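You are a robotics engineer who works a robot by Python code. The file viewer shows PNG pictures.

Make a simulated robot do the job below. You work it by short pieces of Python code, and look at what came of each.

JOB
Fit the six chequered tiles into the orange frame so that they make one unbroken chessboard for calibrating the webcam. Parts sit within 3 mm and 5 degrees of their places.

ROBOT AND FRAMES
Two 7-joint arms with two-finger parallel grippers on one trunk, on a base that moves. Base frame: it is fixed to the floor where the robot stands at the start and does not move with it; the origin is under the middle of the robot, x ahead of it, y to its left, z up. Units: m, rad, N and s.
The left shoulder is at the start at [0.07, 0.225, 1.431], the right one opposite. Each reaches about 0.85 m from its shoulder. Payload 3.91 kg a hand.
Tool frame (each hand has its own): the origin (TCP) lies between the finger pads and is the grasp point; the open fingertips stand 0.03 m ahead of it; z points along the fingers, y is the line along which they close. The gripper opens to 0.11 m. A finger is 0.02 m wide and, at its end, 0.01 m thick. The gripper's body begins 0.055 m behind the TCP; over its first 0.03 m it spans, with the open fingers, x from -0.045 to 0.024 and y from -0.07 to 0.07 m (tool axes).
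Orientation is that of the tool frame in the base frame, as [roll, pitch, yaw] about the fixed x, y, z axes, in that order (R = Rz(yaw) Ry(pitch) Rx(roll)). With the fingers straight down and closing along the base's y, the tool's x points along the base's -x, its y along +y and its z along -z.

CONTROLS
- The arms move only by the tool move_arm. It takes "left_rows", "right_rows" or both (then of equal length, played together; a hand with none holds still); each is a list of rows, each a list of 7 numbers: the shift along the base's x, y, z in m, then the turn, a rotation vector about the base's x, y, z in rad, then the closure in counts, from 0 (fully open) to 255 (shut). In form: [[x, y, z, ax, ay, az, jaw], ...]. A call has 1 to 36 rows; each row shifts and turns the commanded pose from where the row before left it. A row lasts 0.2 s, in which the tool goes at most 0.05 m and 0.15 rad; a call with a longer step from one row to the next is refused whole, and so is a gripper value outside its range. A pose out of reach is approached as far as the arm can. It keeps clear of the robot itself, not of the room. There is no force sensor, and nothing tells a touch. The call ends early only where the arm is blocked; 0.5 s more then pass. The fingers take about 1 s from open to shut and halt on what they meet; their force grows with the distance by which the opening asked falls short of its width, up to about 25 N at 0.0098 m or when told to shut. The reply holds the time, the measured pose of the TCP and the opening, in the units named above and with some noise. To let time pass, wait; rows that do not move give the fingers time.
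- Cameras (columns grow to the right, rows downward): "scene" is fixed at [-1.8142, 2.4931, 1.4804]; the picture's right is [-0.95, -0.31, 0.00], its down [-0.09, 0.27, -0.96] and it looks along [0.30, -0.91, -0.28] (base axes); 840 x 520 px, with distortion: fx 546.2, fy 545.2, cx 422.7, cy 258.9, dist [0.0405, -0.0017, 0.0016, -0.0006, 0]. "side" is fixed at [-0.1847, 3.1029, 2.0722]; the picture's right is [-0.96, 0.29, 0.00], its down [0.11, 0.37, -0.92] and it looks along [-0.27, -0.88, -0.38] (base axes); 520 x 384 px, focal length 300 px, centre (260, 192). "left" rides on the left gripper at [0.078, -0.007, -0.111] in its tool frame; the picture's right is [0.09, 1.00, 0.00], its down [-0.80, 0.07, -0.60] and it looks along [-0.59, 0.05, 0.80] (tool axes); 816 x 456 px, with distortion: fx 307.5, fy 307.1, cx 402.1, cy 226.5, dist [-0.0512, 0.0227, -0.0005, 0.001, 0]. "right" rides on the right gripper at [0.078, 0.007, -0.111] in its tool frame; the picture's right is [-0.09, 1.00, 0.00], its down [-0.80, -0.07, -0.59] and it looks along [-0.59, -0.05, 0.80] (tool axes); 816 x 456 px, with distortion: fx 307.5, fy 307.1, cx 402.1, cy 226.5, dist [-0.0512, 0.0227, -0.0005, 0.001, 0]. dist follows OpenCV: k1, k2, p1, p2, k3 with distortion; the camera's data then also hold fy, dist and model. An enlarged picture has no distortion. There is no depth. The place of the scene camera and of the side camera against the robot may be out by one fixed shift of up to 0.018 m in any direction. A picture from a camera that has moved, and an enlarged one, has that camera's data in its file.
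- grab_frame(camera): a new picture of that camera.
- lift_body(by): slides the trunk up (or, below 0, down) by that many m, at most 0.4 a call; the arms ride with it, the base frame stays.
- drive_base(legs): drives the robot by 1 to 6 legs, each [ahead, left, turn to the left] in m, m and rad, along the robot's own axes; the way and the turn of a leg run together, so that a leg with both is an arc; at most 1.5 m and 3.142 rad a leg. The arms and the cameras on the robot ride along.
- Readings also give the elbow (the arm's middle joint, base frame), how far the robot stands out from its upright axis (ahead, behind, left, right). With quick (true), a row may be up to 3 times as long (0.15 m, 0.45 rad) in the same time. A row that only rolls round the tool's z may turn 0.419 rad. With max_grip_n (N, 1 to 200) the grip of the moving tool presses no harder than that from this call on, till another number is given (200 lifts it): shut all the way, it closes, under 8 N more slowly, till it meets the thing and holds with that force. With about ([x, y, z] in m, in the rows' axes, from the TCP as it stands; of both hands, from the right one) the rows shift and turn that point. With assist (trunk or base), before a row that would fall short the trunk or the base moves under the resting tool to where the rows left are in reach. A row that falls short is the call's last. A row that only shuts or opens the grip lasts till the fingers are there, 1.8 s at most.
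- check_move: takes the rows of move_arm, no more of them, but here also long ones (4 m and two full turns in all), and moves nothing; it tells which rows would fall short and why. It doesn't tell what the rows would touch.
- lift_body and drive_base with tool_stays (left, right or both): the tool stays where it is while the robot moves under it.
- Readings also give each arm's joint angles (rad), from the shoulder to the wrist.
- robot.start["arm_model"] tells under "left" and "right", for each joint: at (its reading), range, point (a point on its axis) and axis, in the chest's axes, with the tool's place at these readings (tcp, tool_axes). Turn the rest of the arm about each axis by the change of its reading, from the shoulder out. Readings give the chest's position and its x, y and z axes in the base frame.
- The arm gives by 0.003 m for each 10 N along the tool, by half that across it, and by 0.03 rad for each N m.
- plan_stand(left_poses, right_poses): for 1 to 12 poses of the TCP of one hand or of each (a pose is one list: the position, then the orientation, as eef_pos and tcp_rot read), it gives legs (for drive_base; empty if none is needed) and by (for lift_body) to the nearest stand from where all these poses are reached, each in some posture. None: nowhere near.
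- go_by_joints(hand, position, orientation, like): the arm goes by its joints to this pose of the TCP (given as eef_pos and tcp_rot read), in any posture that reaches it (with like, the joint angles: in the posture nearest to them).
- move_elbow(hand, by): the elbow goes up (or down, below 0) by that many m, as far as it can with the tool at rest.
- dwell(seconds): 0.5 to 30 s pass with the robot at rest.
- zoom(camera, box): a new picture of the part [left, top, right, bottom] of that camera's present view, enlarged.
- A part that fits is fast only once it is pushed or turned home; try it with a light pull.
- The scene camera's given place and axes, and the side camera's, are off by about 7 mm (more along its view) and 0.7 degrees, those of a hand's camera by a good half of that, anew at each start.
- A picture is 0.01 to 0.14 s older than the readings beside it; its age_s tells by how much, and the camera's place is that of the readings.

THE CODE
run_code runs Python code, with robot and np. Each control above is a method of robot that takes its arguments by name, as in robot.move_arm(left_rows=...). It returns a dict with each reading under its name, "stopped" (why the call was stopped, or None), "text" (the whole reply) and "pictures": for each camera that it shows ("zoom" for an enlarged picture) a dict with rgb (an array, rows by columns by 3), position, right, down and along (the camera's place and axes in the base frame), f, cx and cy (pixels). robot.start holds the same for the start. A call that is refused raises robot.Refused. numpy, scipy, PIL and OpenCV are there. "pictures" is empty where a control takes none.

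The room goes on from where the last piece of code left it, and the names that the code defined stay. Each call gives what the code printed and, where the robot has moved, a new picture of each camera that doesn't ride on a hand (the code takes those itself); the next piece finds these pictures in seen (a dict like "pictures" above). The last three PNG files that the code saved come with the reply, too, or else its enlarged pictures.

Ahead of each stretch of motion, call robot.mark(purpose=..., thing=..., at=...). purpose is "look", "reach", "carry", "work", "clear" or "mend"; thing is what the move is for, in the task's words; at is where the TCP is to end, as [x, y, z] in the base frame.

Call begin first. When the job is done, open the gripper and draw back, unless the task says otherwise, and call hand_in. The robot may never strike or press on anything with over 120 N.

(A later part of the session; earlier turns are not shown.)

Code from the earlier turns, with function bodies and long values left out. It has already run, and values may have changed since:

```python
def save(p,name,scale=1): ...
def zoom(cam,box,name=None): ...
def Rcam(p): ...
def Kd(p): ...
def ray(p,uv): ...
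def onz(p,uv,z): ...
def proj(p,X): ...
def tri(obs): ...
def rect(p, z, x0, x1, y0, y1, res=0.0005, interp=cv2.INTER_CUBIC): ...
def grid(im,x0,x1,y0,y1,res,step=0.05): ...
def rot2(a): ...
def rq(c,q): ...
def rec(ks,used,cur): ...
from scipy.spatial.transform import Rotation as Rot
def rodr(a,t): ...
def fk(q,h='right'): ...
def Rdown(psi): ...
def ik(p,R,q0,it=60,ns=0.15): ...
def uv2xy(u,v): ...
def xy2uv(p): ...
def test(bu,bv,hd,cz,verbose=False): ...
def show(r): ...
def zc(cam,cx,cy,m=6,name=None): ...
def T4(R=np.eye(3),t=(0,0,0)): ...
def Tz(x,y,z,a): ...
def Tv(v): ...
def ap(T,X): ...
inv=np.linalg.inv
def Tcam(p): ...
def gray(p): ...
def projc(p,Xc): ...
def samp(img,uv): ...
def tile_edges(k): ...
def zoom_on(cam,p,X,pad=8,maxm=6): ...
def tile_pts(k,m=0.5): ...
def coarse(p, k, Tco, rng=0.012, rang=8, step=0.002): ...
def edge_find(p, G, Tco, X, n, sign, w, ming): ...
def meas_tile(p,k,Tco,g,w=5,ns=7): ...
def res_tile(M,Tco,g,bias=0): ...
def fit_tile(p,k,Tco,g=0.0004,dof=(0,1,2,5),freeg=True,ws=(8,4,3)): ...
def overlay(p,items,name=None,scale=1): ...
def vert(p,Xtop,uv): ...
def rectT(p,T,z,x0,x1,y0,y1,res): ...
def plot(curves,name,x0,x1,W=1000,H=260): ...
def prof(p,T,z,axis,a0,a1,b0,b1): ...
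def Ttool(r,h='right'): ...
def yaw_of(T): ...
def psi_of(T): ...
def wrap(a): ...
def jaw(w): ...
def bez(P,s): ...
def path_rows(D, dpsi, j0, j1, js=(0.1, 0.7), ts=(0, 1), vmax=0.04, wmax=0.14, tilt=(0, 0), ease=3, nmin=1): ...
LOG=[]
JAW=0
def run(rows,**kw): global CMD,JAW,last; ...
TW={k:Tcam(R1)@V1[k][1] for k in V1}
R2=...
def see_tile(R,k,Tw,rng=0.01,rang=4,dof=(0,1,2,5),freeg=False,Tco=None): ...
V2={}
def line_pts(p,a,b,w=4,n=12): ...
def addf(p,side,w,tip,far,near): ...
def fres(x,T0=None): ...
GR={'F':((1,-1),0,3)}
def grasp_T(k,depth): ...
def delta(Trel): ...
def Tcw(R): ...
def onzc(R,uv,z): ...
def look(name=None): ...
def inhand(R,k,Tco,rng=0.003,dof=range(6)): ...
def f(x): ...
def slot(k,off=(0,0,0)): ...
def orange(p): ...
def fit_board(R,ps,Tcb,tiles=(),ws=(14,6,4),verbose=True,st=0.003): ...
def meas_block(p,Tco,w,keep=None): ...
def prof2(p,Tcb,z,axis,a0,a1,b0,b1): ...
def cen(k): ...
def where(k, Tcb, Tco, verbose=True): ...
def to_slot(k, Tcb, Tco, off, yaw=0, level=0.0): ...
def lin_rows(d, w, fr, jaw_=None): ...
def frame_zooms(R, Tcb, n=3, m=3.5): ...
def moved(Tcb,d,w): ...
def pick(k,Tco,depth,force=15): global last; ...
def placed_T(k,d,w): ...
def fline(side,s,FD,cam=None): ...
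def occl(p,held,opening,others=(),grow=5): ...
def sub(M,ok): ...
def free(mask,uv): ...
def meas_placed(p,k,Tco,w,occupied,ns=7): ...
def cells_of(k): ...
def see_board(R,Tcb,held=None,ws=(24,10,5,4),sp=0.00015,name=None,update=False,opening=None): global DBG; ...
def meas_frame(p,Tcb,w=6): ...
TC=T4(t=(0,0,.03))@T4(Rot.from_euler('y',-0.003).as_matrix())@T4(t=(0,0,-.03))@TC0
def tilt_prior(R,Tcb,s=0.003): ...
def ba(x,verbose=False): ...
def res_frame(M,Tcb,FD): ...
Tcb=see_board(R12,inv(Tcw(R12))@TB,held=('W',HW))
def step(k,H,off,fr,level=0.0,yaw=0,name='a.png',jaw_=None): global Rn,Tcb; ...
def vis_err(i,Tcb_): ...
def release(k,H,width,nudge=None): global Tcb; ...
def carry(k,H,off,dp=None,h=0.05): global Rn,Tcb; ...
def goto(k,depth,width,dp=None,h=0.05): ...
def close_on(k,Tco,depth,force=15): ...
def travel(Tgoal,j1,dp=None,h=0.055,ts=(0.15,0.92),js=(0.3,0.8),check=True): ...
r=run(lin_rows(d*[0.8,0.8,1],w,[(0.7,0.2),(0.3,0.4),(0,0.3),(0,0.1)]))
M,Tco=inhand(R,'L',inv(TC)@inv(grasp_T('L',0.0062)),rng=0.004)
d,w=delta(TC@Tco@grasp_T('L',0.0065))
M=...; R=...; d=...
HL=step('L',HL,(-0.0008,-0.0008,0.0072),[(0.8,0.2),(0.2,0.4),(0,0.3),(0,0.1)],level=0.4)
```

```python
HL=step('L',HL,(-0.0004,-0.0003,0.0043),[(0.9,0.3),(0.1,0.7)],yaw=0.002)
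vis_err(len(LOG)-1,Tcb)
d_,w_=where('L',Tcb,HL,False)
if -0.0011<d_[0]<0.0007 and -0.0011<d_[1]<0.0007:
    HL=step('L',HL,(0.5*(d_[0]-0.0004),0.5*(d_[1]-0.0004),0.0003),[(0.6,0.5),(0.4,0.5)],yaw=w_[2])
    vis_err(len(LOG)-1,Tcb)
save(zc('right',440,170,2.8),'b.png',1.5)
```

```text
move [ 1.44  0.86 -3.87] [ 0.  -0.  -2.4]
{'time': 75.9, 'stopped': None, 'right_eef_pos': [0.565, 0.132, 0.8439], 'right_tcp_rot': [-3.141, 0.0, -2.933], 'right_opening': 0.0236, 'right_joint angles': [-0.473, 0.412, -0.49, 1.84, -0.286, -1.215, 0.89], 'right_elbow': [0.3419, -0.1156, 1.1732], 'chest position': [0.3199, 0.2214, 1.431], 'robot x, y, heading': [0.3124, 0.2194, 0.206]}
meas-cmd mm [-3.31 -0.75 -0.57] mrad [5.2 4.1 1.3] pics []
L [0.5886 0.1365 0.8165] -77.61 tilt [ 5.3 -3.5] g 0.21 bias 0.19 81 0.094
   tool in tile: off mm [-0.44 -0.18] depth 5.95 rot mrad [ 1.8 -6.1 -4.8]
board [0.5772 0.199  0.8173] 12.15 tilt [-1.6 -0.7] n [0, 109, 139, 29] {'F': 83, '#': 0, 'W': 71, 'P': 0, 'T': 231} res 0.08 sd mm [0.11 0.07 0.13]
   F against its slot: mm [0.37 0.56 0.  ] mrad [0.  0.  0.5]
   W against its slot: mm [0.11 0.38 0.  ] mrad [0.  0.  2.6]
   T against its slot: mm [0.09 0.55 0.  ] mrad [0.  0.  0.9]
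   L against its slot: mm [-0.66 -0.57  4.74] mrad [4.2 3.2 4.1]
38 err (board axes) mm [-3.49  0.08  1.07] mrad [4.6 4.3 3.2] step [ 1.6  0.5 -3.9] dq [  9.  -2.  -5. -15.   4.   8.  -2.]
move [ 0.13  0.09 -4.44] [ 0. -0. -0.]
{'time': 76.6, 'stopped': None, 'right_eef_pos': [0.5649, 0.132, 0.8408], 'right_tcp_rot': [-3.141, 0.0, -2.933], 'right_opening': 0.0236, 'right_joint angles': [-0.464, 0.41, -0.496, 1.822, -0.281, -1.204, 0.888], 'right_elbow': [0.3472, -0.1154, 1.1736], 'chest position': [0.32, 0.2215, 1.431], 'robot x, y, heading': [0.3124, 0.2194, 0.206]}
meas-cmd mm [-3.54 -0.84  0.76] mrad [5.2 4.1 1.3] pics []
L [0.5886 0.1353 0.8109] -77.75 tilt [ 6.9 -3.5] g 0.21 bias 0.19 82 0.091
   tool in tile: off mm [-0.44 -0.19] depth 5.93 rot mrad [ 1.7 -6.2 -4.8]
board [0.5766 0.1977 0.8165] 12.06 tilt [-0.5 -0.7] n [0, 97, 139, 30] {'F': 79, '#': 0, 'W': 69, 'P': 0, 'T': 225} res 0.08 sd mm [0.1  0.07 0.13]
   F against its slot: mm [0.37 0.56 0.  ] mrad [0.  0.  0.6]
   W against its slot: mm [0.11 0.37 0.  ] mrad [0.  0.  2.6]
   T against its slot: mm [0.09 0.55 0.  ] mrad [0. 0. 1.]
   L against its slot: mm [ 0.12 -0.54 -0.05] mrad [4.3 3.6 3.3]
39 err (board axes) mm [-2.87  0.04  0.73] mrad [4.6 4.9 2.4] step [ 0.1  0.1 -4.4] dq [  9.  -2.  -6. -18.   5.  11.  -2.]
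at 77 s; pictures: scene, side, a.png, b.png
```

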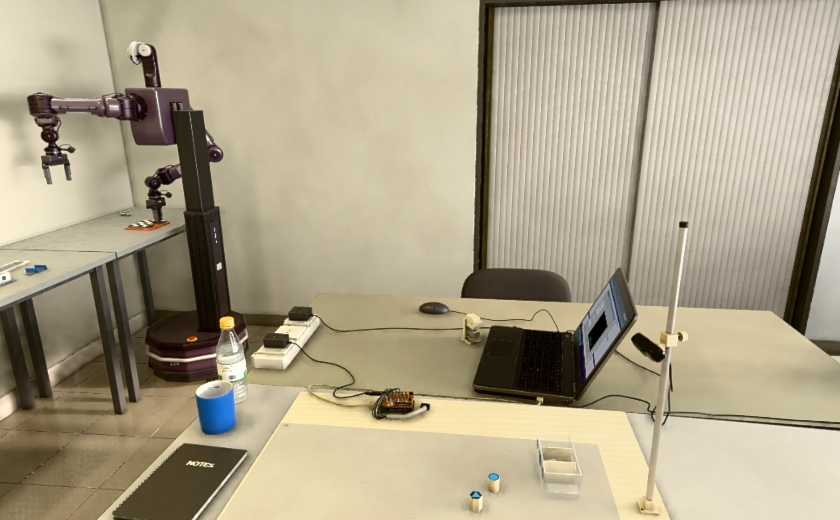

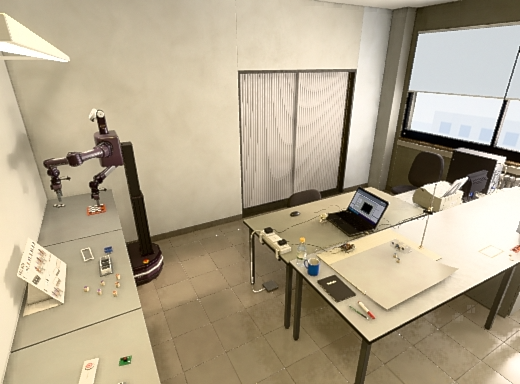

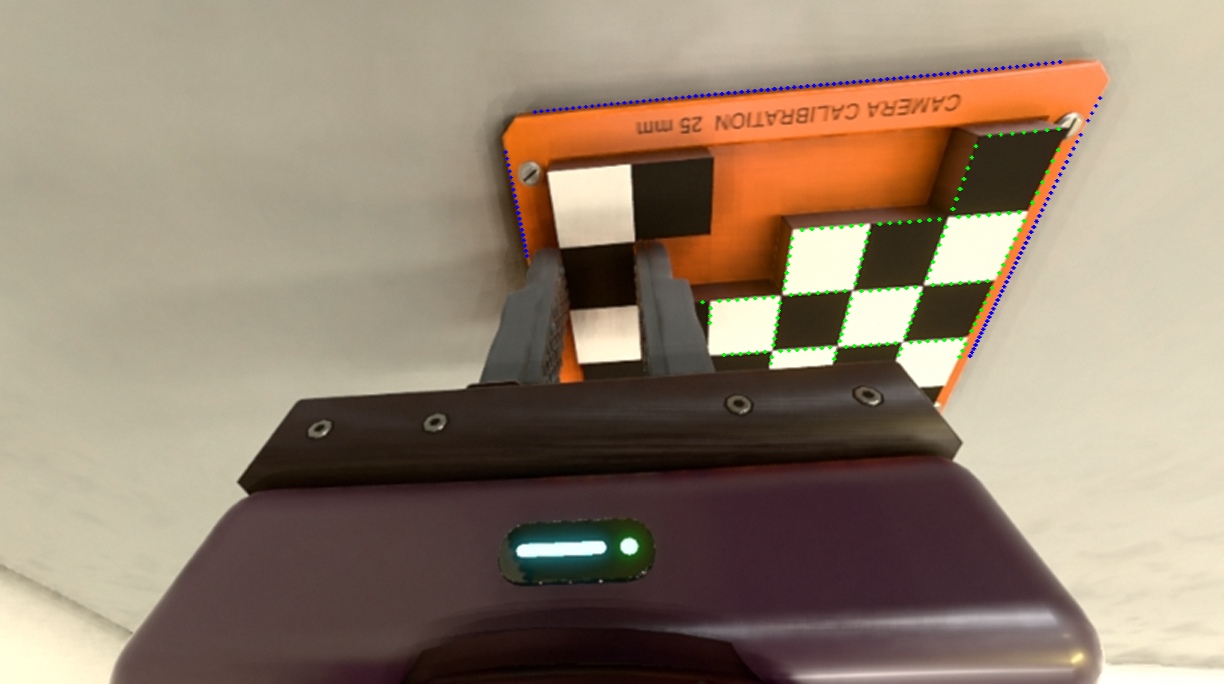

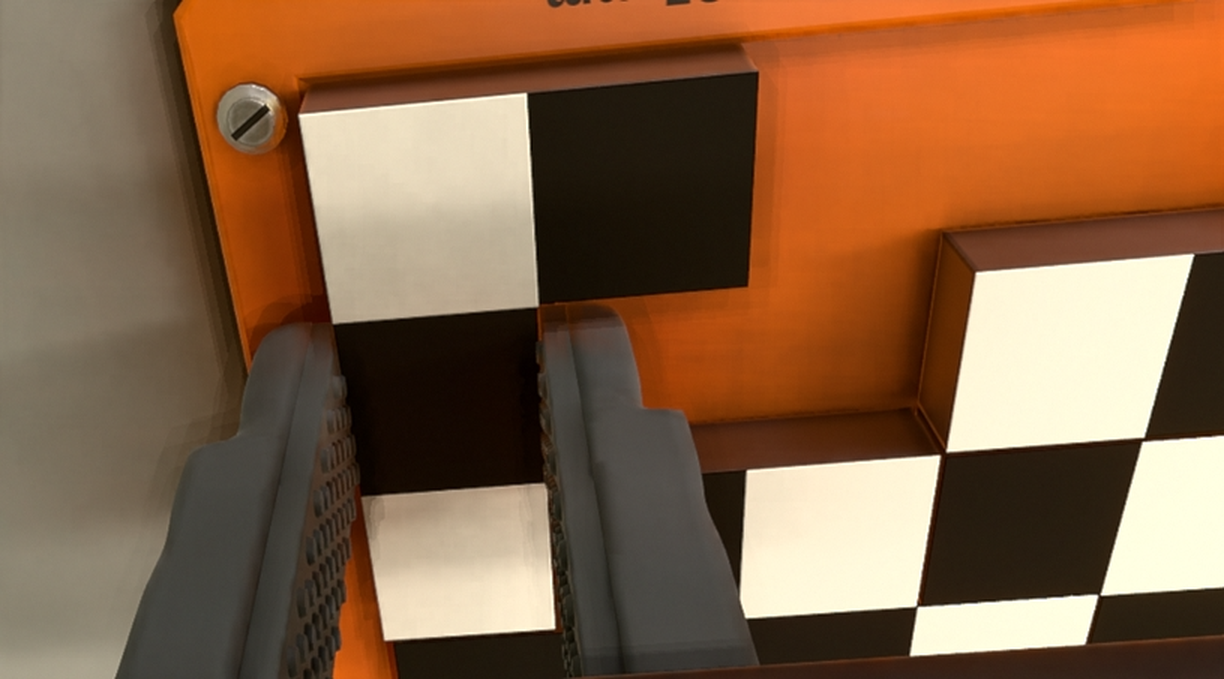

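```python
dL,wL=release('L',HL,0.033,nudge=(-0.0008,0,0))
assert np.abs(dL).max()<0.0012
GR['N']=((-1.94,-0.5),0,2)
TW['N']=Tcw(R2)@V2['N'][1]; TW['N'][2,3]=0.813
R,M,Tco=goto('N',0.0045,0.064)
```

```text
{'time': 77.4, 'stopped': None, 'right_eef_pos': [0.5637, 0.1315, 0.8399], 'right_tcp_rot': [-3.141, 0.0, -2.935], 'right_opening': 0.0325, 'right_joint angles': [-0.463, 0.414, -0.503, 1.822, -0.274, -1.204, 0.89], 'right_elbow': [0.3469, -0.1192, 1.1721], 'chest position': [0.3198, 0.2214, 1.431], 'robot x, y, heading': [0.3124, 0.2194, 0.206]}
meas-cmd mm [-3.96 -1.18 -0.14] mrad [ 5.2  4.1 -0.7] pics []
L [0.5888 0.135  0.8112] -77.91 tilt [-1.   2.4] g 0.21 bias 0.13 82 0.095
board [0.5771 0.1975 0.8166] 12.0 tilt [-3.1 -1.2] n [0, 79, 113, 40] {'F': 84, '#': 0, 'W': 52, 'P': 2, 'T': 260, 'L': 212} res 0.09 sd mm [0.15 0.07 0.05]
   F against its slot: mm [0.45 0.62 0.  ] mrad [0.  0.  1.8]
   W against its slot: mm [0.25 0.44 0.  ] mrad [0.  0.  3.9]
   P against its slot: mm [0.32 0.63 0.  ] mrad [ 0.   0.  -5.5]
   T against its slot: mm [0.15 0.59 0.  ] mrad [0. 0. 2.]
   L against its slot: mm [-0.17 -0.5   0.  ] mrad [0.  0.  1.8]
   L against its slot: mm [-0.18 -0.51 -0.  ] mrad [-3.1 -0.2  1.5]
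[0.92881944 0.0121562  0.86635702] [ 0.91259667 -0.17326466]
13 -48.3 every row is in reach first rows [[0.0, -0.0, 16.0], [5.0, -2.0, 39.0], [23.0, -8.0, 50.0]] top 0.894 tilt [ 5.9 -6.4  0. ]
{'time': 80.6, 'stopped': None, 'right_eef_pos': [0.9263, 0.011, 0.8667], 'right_tcp_rot': [3.138, 0.005, 2.504], 'right_opening': 0.0642, 'right_joint angles': [0.436, 0.129, 0.173, 0.86, -0.169, -1.297, 0.798], 'right_elbow': [0.5764, 0.0039, 1.1731], 'chest position': [0.3218, 0.2224, 1.4313], 'robot x, y, heading': [0.3123, 0.2194, 0.206]}
meas-cmd mm [-5.92 -1.96  0.34] mrad [ 1.  -1.2 -2.6] pics []
[0.612, 0.265, 0.514, 0.386]
N [ 0.9739 -0.0061  0.8087] -36.48 tilt [1.3 0.4] g 0.21 bias 0.11 111 0.117
   tool in tile: off mm [-0.85 -1.2 ] depth -24.09 rot mrad [ 7.3 -3.9 -1.6]
at 81 s; pictures: scene, side, b.png, a.png
```

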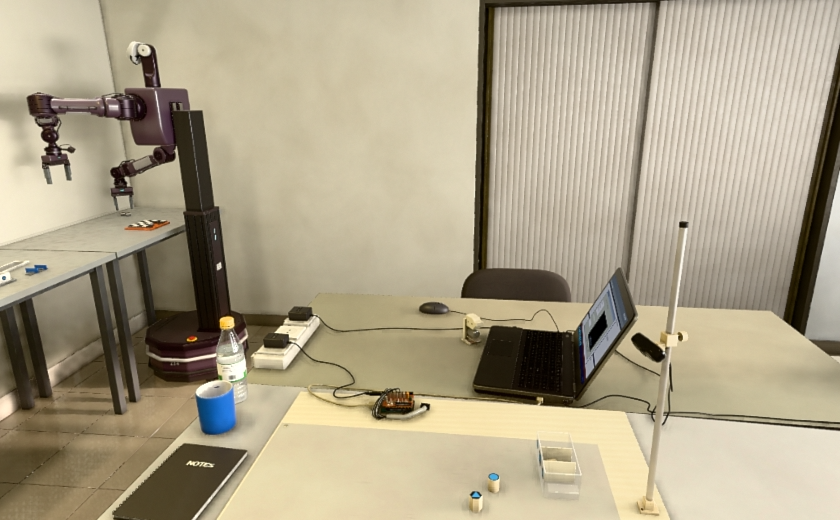

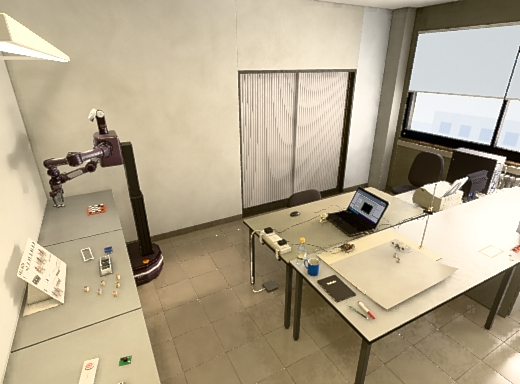

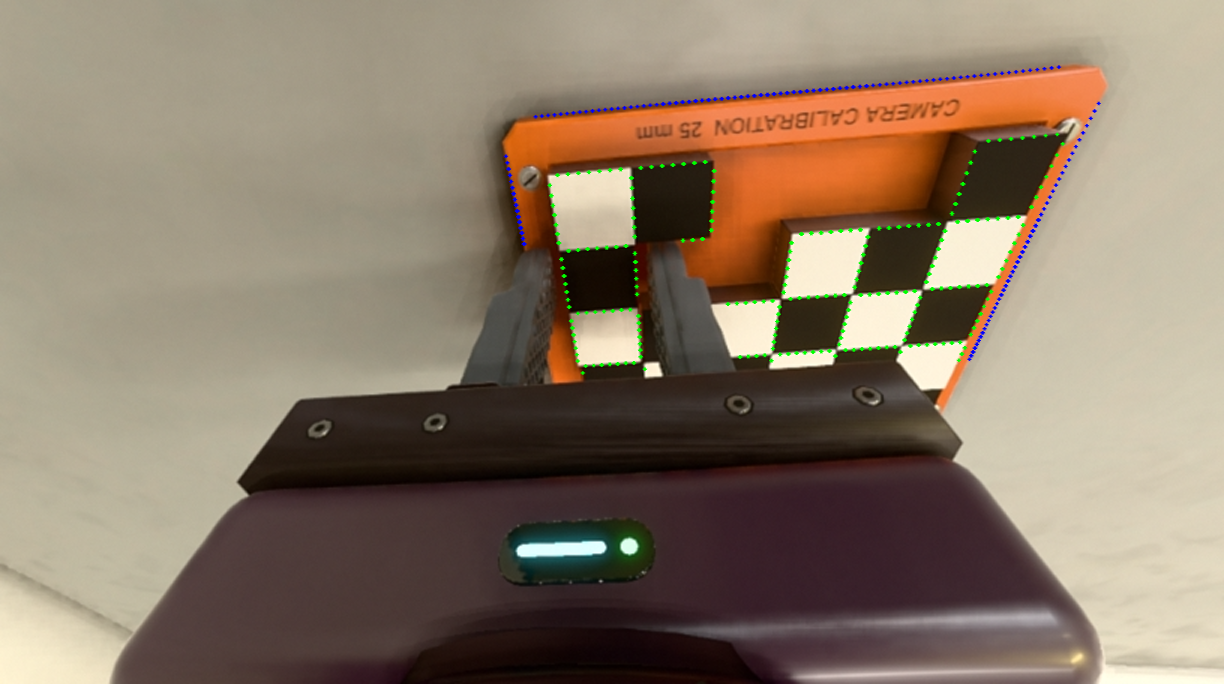

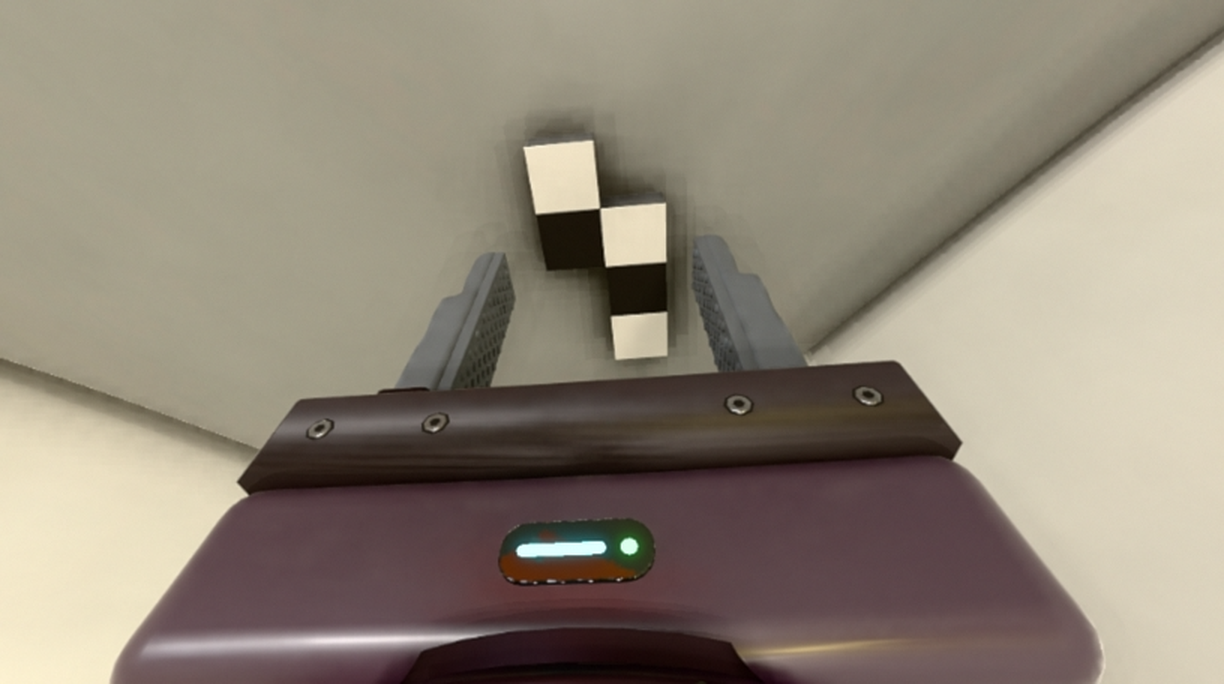

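```python
d,w=delta(TC@Tco@grasp_T('N',0.0044)); print(d*1000,w*1000)
w[:2]*=0.6
r=run(lin_rows(d*[0.7,0.7,1],w,[(0.7,0.2),(0.3,0.4),(0,0.3),(0,0.1)]))
R=look('a.png'); M,Tco=inhand(R,'N',inv(TC)@inv(grasp_T('N',0.0044)),rng=0.004)
d,w=delta(TC@Tco@grasp_T('N',0.0045)); print(d*1000)
if len(M['X'])>50 and np.abs(d).max()<0.004:
    d=np.where(np.abs(d)>[0.0012,0.0012,0.0005],0.7*d,0)
    run(([[float(d[0]),float(d[1]),float(d[2]),0,0,0,JAW]] if np.abs(d).max()>0 else [])+[[0,0,0,0,0,0,255]],max_grip_n=15)
    R=look('a.png'); M,HN=inhand(R,'N',inv(TC)@inv(grasp_T('N',0.0045)),rng=0.004)
    save(zc('right',400,195,4.5),'b.png',1.5)
```

```text
[  1.32139714   0.32824126 -28.49241207] [-3.58468046  7.45678125  1.58637154]
{'time': 82.4, 'stopped': None, 'right_eef_pos': [0.9306, 0.0125, 0.8385], 'right_tcp_rot': [-3.14, -0.001, 2.504], 'right_opening': 0.0642, 'right_joint angles': [0.52, 0.141, 0.14, 0.653, -0.138, -1.182, 0.782], 'right_elbow': [0.5993, 0.0038, 1.182], 'chest position': [0.3222, 0.2224, 1.4313], 'robot x, y, heading': [0.3124, 0.2194, 0.206]}
meas-cmd mm [-2.54 -0.69  0.64] mrad [ 2.5  2.2 -4.2] pics []
N [ 0.9742 -0.0069  0.8068] -36.41 tilt [ 0.  -1.5] g 0.21 bias 0.13 98 0.125
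   tool in tile: off mm [0.99 2.46] depth 4.41 rot mrad [-3.1  2.6 -2. ]
[-2.2470478  -1.40318049 -0.10076737]
{'time': 83.7, 'stopped': None, 'right_eef_pos': [0.9293, 0.0103, 0.8376], 'right_tcp_rot': [-3.14, -0.001, 2.504], 'right_opening': 0.0487, 'right_joint angles': [0.51, 0.143, 0.143, 0.668, -0.141, -1.187, 0.782], 'right_elbow': [0.5955, 0.0029, 1.1834], 'chest position': [0.322, 0.2223, 1.4313], 'robot x, y, heading': [0.3124, 0.2194, 0.206]}
meas-cmd mm [-2.27 -1.9  -0.26] mrad [ 2.5  2.2 -4.2] pics []
N [ 0.9735 -0.0079  0.809 ] -36.61 tilt [-3.2 -0.6] g 0.21 bias 0.06 91 0.137
   tool in tile: off mm [1.08 0.37] depth 4.2 rot mrad [-3.5  3.6 -0.3]
at 84 s; pictures: scene, side, a.png, b.png
```

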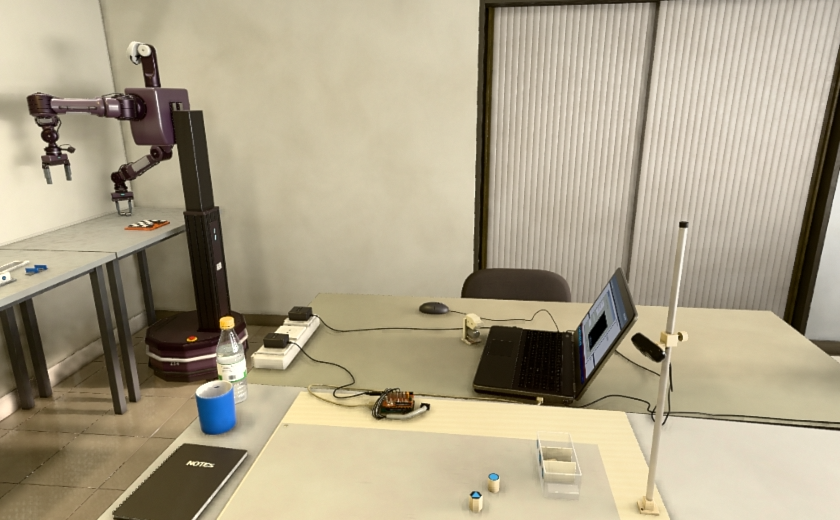

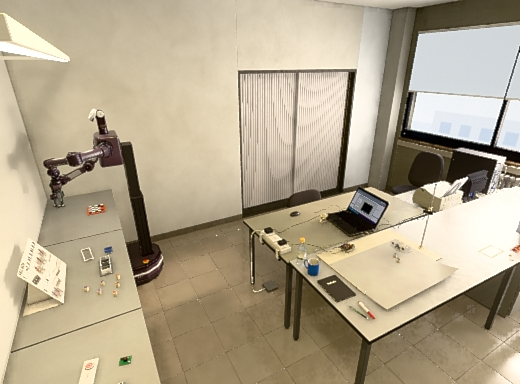

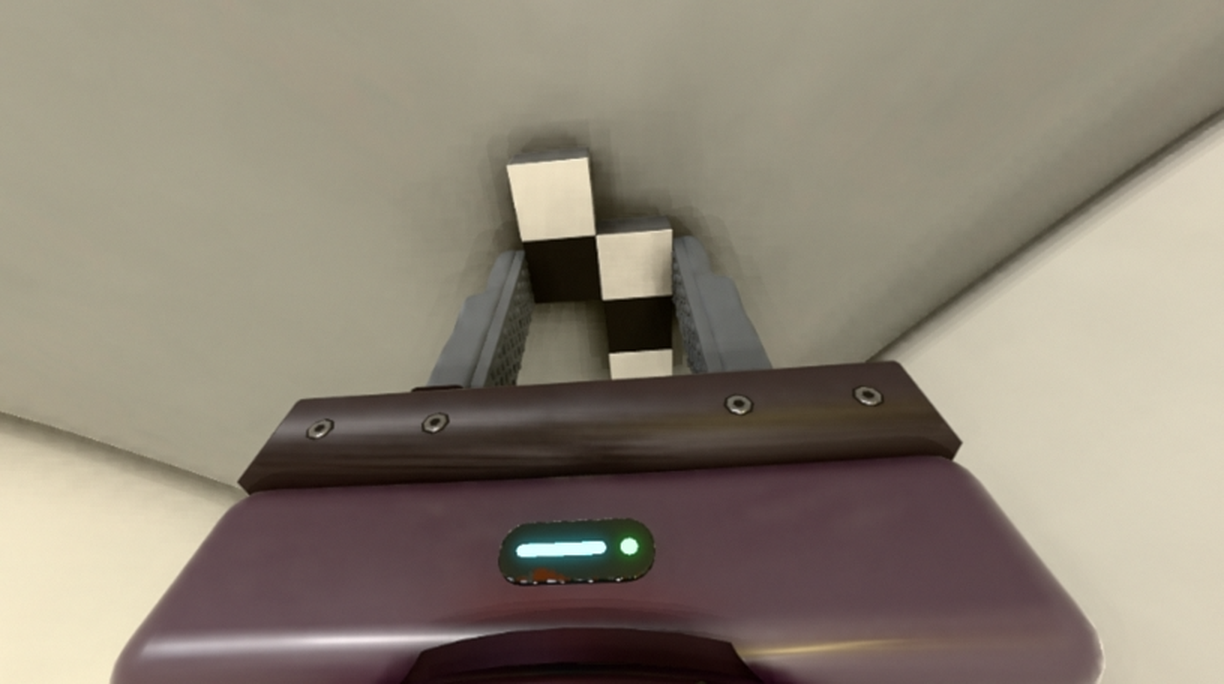

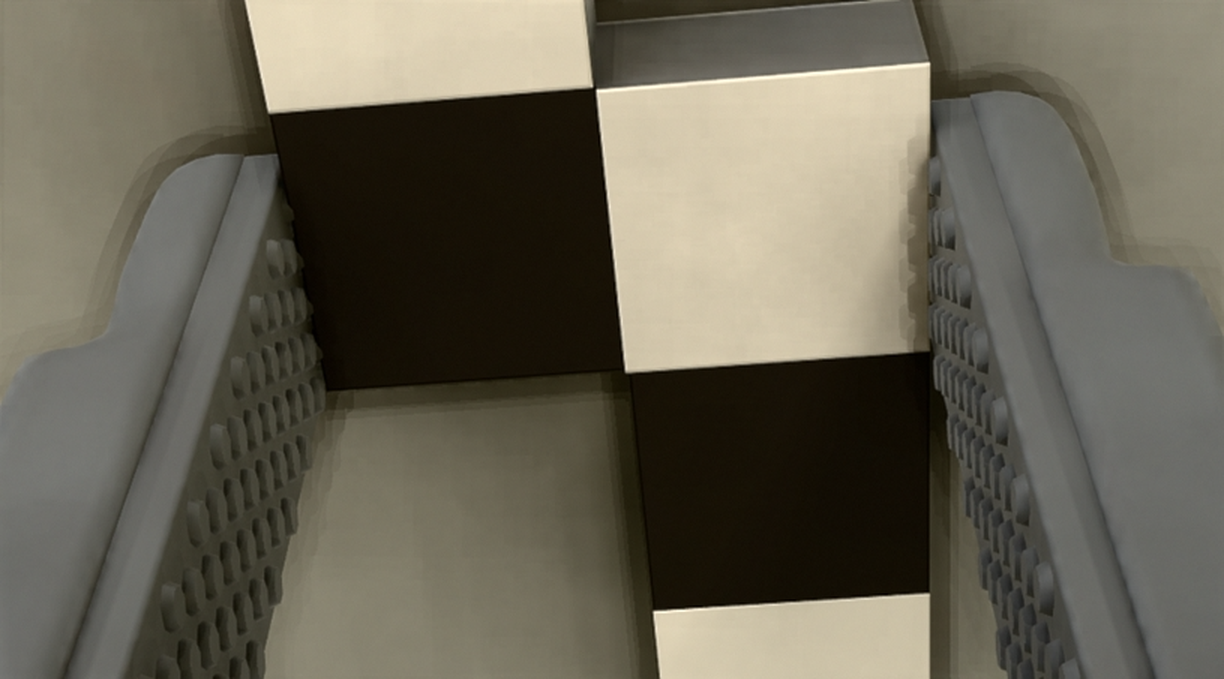

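```python
OFF=np.array([0.0034,0.0008,0.0])
HN=carry('N',HN,(0.0,0.0,0.020),h=0.045)
save(zc('right',400,160,2.4),'b.png',1.5)
```

```text
21 138.4 every row is in reach first rows [[-0.0, 0.0, 15.0], [-3.0, 1.0, 32.0], [-7.0, 3.0, 37.0]] top 0.887 tilt [-4.7 -5.1 -0. ]
{'time': 89.0, 'stopped': None, 'right_eef_pos': [0.5408, 0.1802, 0.8609], 'right_tcp_rot': [-3.138, -0.006, -1.364], 'right_opening': 0.0487, 'right_joint angles': [-0.148, 0.545, -0.869, 1.833, -0.705, -1.237, 0.077], 'right_elbow': [0.4344, -0.1308, 1.1683], 'chest position': [0.3198, 0.2214, 1.4307], 'robot x, y, heading': [0.3123, 0.2194, 0.206]}
meas-cmd mm [-4.55 -1.76 -1.7 ] mrad [-3.2  2.1 -4.1] pics []
N [0.5195 0.2238 0.8321] 101.81 tilt [5.6 3.6] g 0.21 bias 0.21 94 0.118
   tool in tile: off mm [0.92 0.49] depth 3.97 rot mrad [-7.8  3.6 -0.2]
board [0.5769 0.2002 0.818 ] 12.14 tilt [ 1.5 -1.8] n [185, 0, 35, 135] {'F': 63, '#': 0, 'W': 103, 'P': 319, 'T': 45, 'L': 218} res 0.1 sd mm [0.04 0.04 0.06]
   F against its slot: mm [0.36 0.59 0.  ] mrad [ 0.   0.  -0.8]
   W against its slot: mm [0.11 0.38 0.  ] mrad [0. 0. 3.]
   P against its slot: mm [0.29 0.66 0.  ] mrad [ 0.   0.  -3.3]
   T against its slot: mm [0.04 0.62 0.  ] mrad [0.  0.  0.4]
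   L against its slot: mm [-0.45 -0.47  0.  ] mrad [0. 0. 0.]
   N against its slot: mm [-1.88 -0.94 19.45] mrad [-1.4  5.1 -5.7]
44 err (board axes) mm [-5.4  -1.14 -0.32] mrad [-1.6  3.5 -5.6] step [-342.1  246.9   24.7] dq [ -658.   402. -1012.  1165.  -564.   -50.  -705.]
at 89 s; pictures: scene, side, a.png, b.png
```

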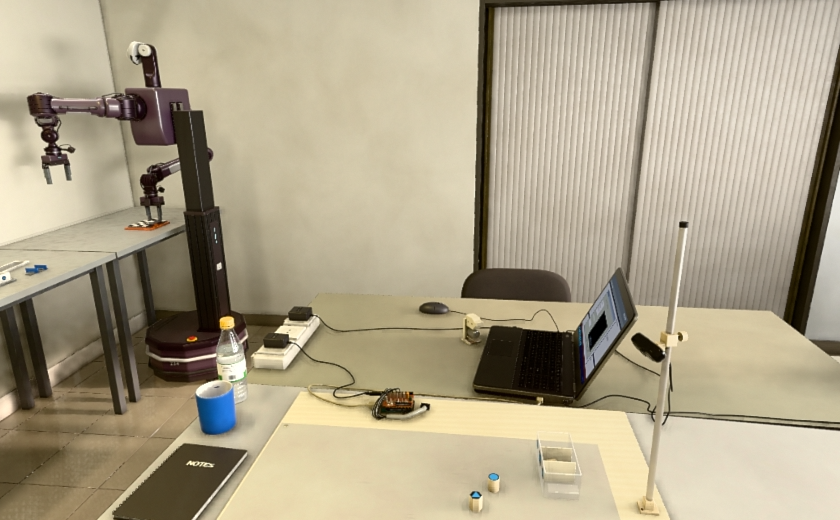

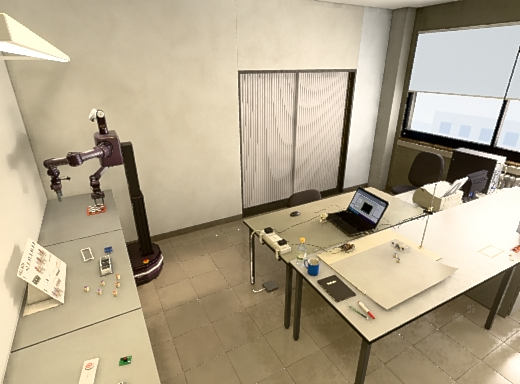

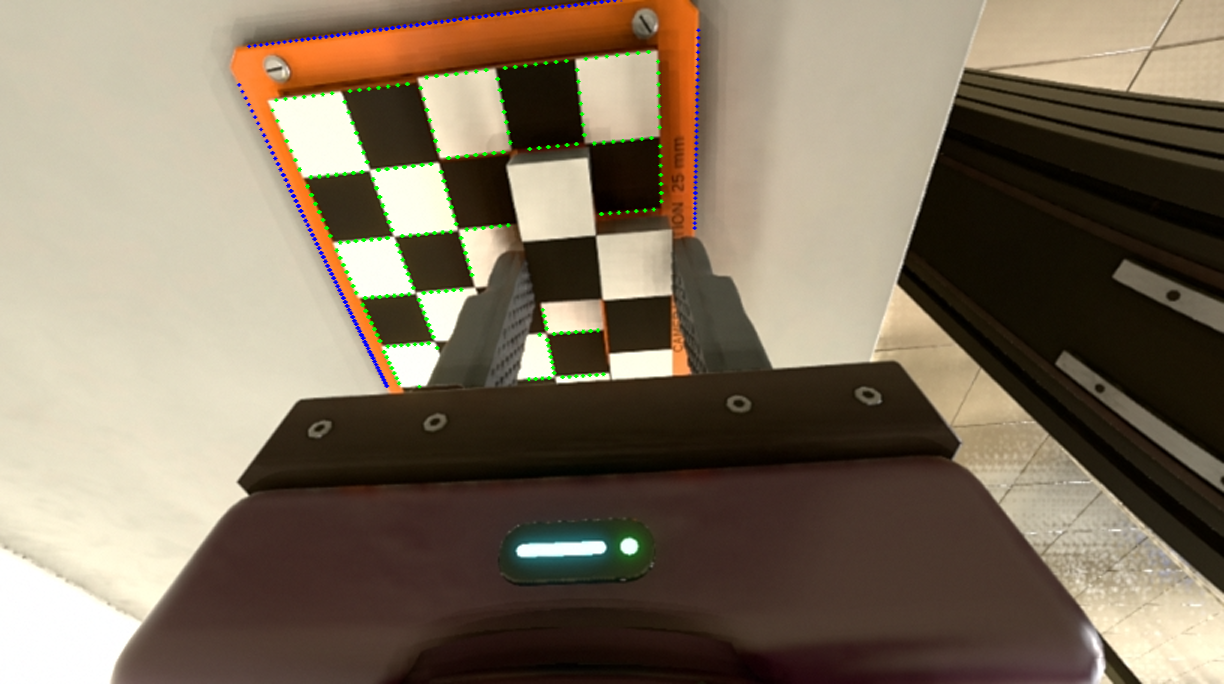

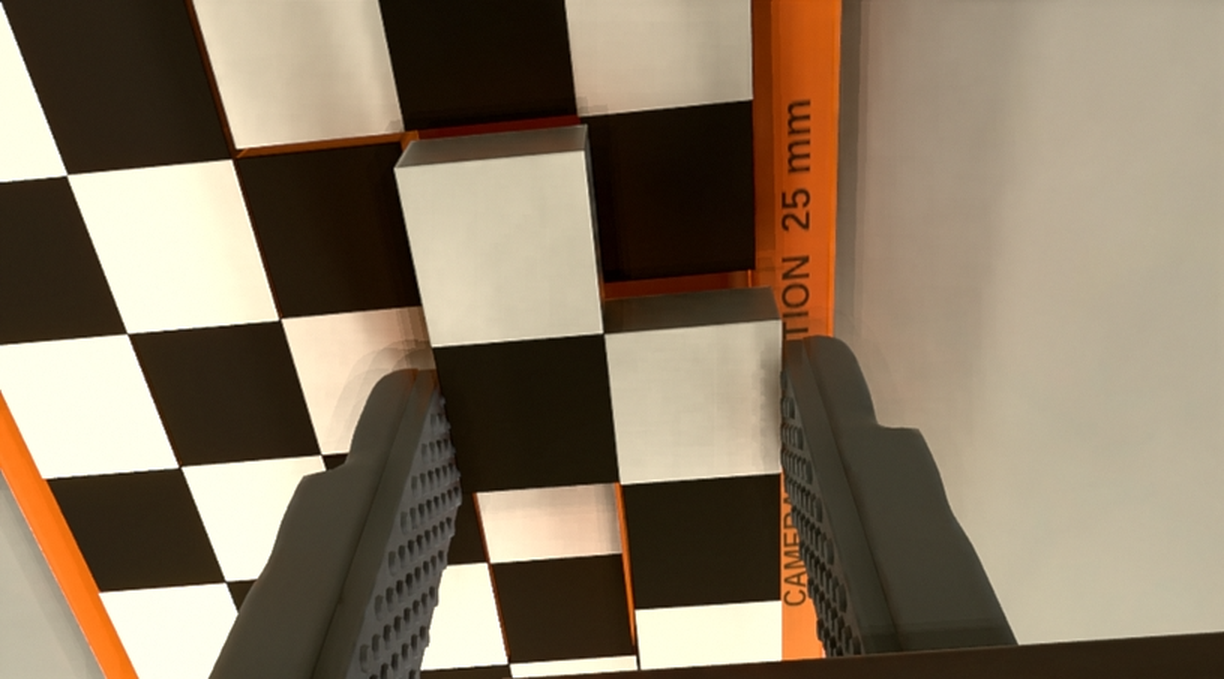

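```python
Tcb=see_board(Rn,Tcb,held=('N',HN),ws=(5,4),sp=0.0004,update=True)
HN=step('N',HN,(-0.0014,-0.0005,0.0153),[(0.8,0.4),(0.2,0.6)],yaw=-0.001)
vis_err(len(LOG)-1,Tcb)
```

```text
board [0.5769 0.2002 0.818 ] 12.14 tilt [ 1.8 -1.9] n [189, 0, 38, 85] {'F': 74, '#': 0, 'W': 108, 'P': 329, 'T': 38, 'L': 226} res 0.1 sd mm [0.04 0.07 0.06]
   F against its slot: mm [0.34 0.56 0.  ] mrad [ 0.   0.  -0.6]
   W against its slot: mm [0.1  0.36 0.  ] mrad [0.  0.  2.4]
   P against its slot: mm [0.29 0.64 0.  ] mrad [ 0.   0.  -3.3]
   T against its slot: mm [0.  0.6 0. ] mrad [0.  0.  0.7]
   L against its slot: mm [-0.46 -0.49  0.  ] mrad [ 0.   0.  -0.1]
move [ 0.44  0.58 -4.14] [-0.  -0.   4.8]
{'time': 89.9, 'stopped': None, 'right_eef_pos': [0.5406, 0.1829, 0.8583], 'right_tcp_rot': [-3.141, -0.005, -1.355], 'right_opening': 0.0487, 'right_joint angles': [-0.134, 0.536, -0.88, 1.815, -0.7, -1.232, 0.068], 'right_elbow': [0.4386, -0.1296, 1.1674], 'chest position': [0.3198, 0.2214, 1.4307], 'robot x, y, heading': [0.3124, 0.2194, 0.206]}
meas-cmd mm [-5.19  0.36 -0.16] mrad [-2.8  5.2  0.1] pics []
N [0.5209 0.2234 0.8269] 102.32 tilt [7.6 6.8] g 0.21 bias 0.23 90 0.085
   tool in tile: off mm [0.9  0.51] depth 4.02 rot mrad [-8.7  2.3 -0.7]
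board [0.5768 0.1977 0.8162] 12.12 tilt [ 2.3 -0.9] n [187, 0, 32, 94] {'F': 65, '#': 0, 'W': 101, 'P': 307, 'T': 29, 'L': 230} res 0.1 sd mm [0.04 0.04 0.06]
   F against its slot: mm [0.35 0.57 0.  ] mrad [ 0.   0.  -0.3]
   W against its slot: mm [0.1  0.37 0.  ] mrad [0.  0.  2.6]
   P against its slot: mm [0.29 0.66 0.  ] mrad [ 0.   0.  -3.3]
   T against its slot: mm [0.   0.63 0.  ] mrad [0.  0.  0.6]
   L against its slot: mm [-0.47 -0.47  0.  ] mrad [ 0.   0.  -0.1]
   N against its slot: mm [ 0.27  0.8  16.06] mrad [-3.4  6.8  3.5]
45 err (board axes) mm [-3.71  0.18  0.39] mrad [-2.4  4.4 -1.6] step [ 0.6  0.5 -4.1] dq [ 14.  -9. -11. -18.   5.   5.  -9.]
at 90 s; pictures: scene, side, a.png
```

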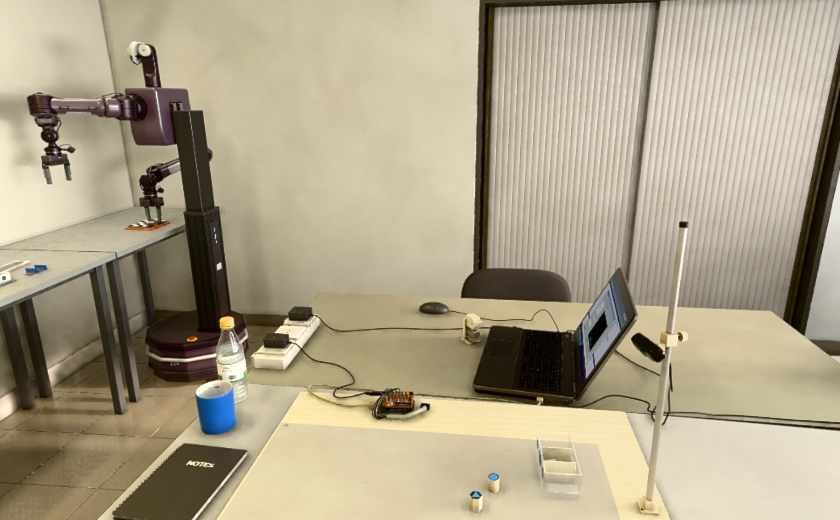

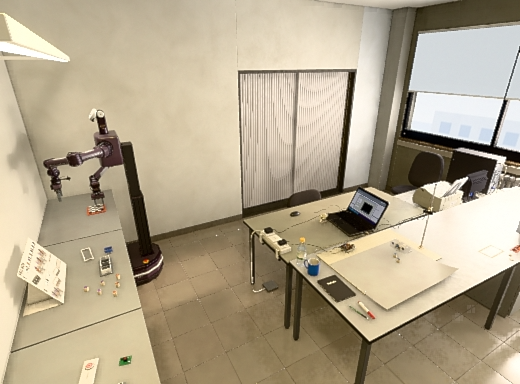

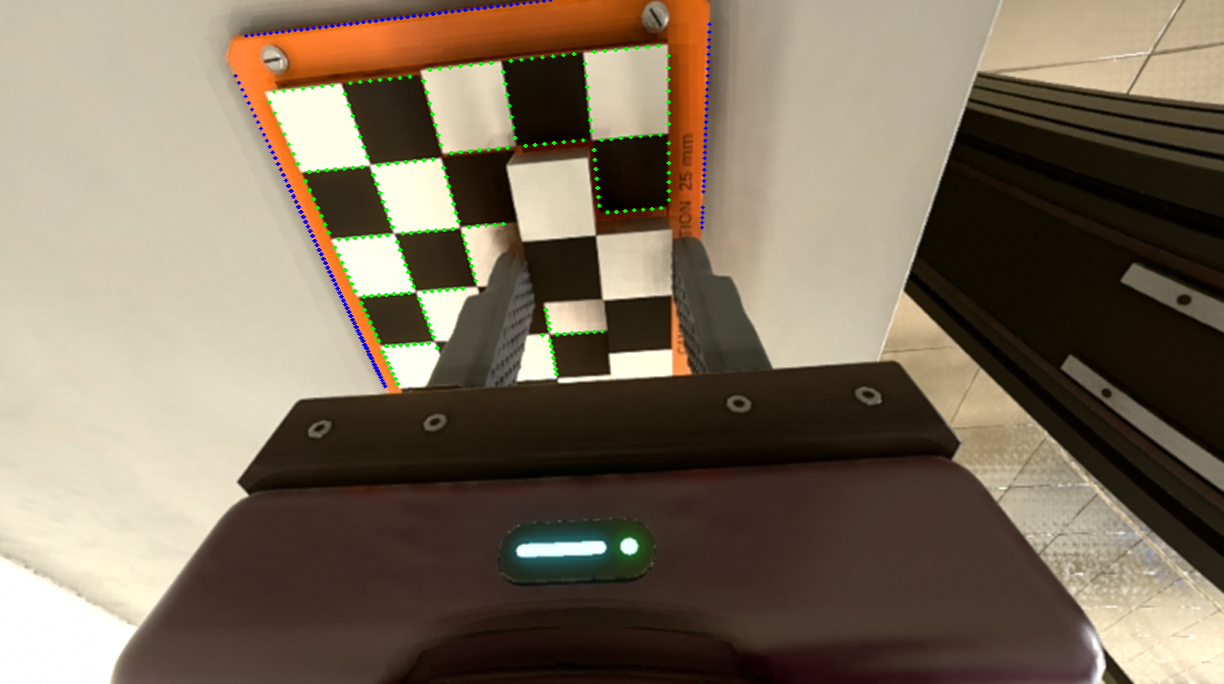

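```python
H0=HN.copy()
HN=step('N',HN,(-0.0001,0.0004,0.0110),[(0.9,0.25),(0.1,0.4),(0,0.35)],yaw=0.0025)
vis_err(len(LOG)-1,Tcb)
d_,w_=where('N',Tcb,HN,False); slip=Rot.from_matrix((inv(H0)@HN)[:3,:3]).as_rotvec(); print('slip',np.round(slip*1000,1))
if d_[2]<0.0122 and np.abs(slip).max()<0.008:
    HN=step('N',HN,(0.5*(d_[0]-0.0001),0.5*(d_[1]+0.0002),0.0049),[(0.6,0.35),(0.4,0.4),(0,0.25)],yaw=w_[2])
    vis_err(len(LOG)-1,Tcb)
save(zc('right',400,160,2.8),'b.png',1.5)
```

```text
move [-0.26 -0.45 -5.06] [ 0.  0. -1.]
{'time': 90.7, 'stopped': None, 'right_eef_pos': [0.5418, 0.1822, 0.853], 'right_tcp_rot': [-3.141, -0.005, -1.355], 'right_opening': 0.0487, 'right_joint angles': [-0.122, 0.541, -0.897, 1.799, -0.681, -1.216, 0.061], 'right_elbow': [0.4383, -0.1273, 1.1639], 'chest position': [0.3199, 0.2215, 1.4307], 'robot x, y, heading': [0.3124, 0.2194, 0.206]}
meas-cmd mm [-3.72  0.12 -0.4 ] mrad [-2.8  5.2  1.2] pics []
N [0.5205 0.2247 0.8228] 102.37 tilt [8.3 6.5] g 0.21 bias 0.22 92 0.07
   tool in tile: off mm [0.91 0.51] depth 4.02 rot mrad [-8.9  2.8 -1. ]
board [0.5761 0.1994 0.8171] 12.15 tilt [ 3.2 -0.5] n [114, 0, 39, 74] {'F': 38, '#': 0, 'W': 63, 'P': 249, 'T': 24, 'L': 188} res 0.09 sd mm [0.04 0.04 0.06]
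   F against its slot: mm [0.34 0.55 0.  ] mrad [ 0.   0.  -0.3]
   W against its slot: mm [0.1  0.37 0.  ] mrad [0.  0.  2.6]
   P against its slot: mm [0.28 0.65 0.  ] mrad [ 0.   0.  -3.4]
   T against its slot: mm [-0.    0.62  0.  ] mrad [0.  0.  0.6]
   L against its slot: mm [-0.48 -0.45  0.  ] mrad [ 0.   0.  -0.3]
   N against its slot: mm [ 0.55  0.42 10.93] mrad [-2.7  6.4  3.7]
46 err (board axes) mm [-3.08  0.18  0.33] mrad [-2.2  3.8 -0.7] step [-0.4 -0.4 -5.1] dq [ 12.   5. -17. -16.  19.  16.  -7.]
slip [ 0.2 -0.5  0.3]
move [-0.27 -0.16 -6.03] [ 0.  0. -0.]
{'time': 91.6, 'stopped': None, 'right_eef_pos': [0.5428, 0.1818, 0.8485], 'right_tcp_rot': [-3.141, -0.005, -1.355], 'right_opening': 0.0487, 'right_joint angles': [-0.11, 0.543, -0.918, 1.782, -0.658, -1.204, 0.056], 'right_elbow': [0.4412, -0.124, 1.1665], 'chest position': [0.3199, 0.2214, 1.4307], 'robot x, y, heading': [0.3124, 0.2194, 0.206]}
meas-cmd mm [-2.45 -0.12  1.14] mrad [-2.8  5.2  1.2] pics []
N [0.5206 0.2248 0.8178] 102.41 tilt [8.3 8.1] g 0.21 bias 0.21 92 0.095
   tool in tile: off mm [0.91 0.54] depth 4.12 rot mrad [-10.6   0.7  -1. ]
board [0.5764 0.1997 0.8173] 12.17 tilt [ 2.3 -1.9] n [159, 0, 36, 104] {'F': 39, '#': 0, 'W': 79, 'P': 293, 'T': 24, 'L': 168} res 0.09 sd mm [0.04 0.04 0.06]
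   F against its slot: mm [0.37 0.56 0.  ] mrad [ 0.   0.  -0.4]
   W against its slot: mm [0.06 0.33 0.  ] mrad [0.  0.  3.1]
   P against its slot: mm [0.27 0.65 0.  ] mrad [ 0.   0.  -3.3]
   T against its slot: mm [-0.    0.62  0.  ] mrad [0.  0.  0.4]
   L against its slot: mm [-0.48 -0.45  0.  ] mrad [ 0.   0.  -0.4]
   N against its slot: mm [0.4  0.29 5.85] mrad [-5.5  8.   4.1]
47 err (board axes) mm [-2.92  0.22  1.19] mrad [-2.8  3.7 -0.3] step [-0.3 -0.1 -6. ] dq [ 12.   2. -21. -17.  23.  12.  -5.]
at 92 s; pictures: scene, side, a.png, b.png
```

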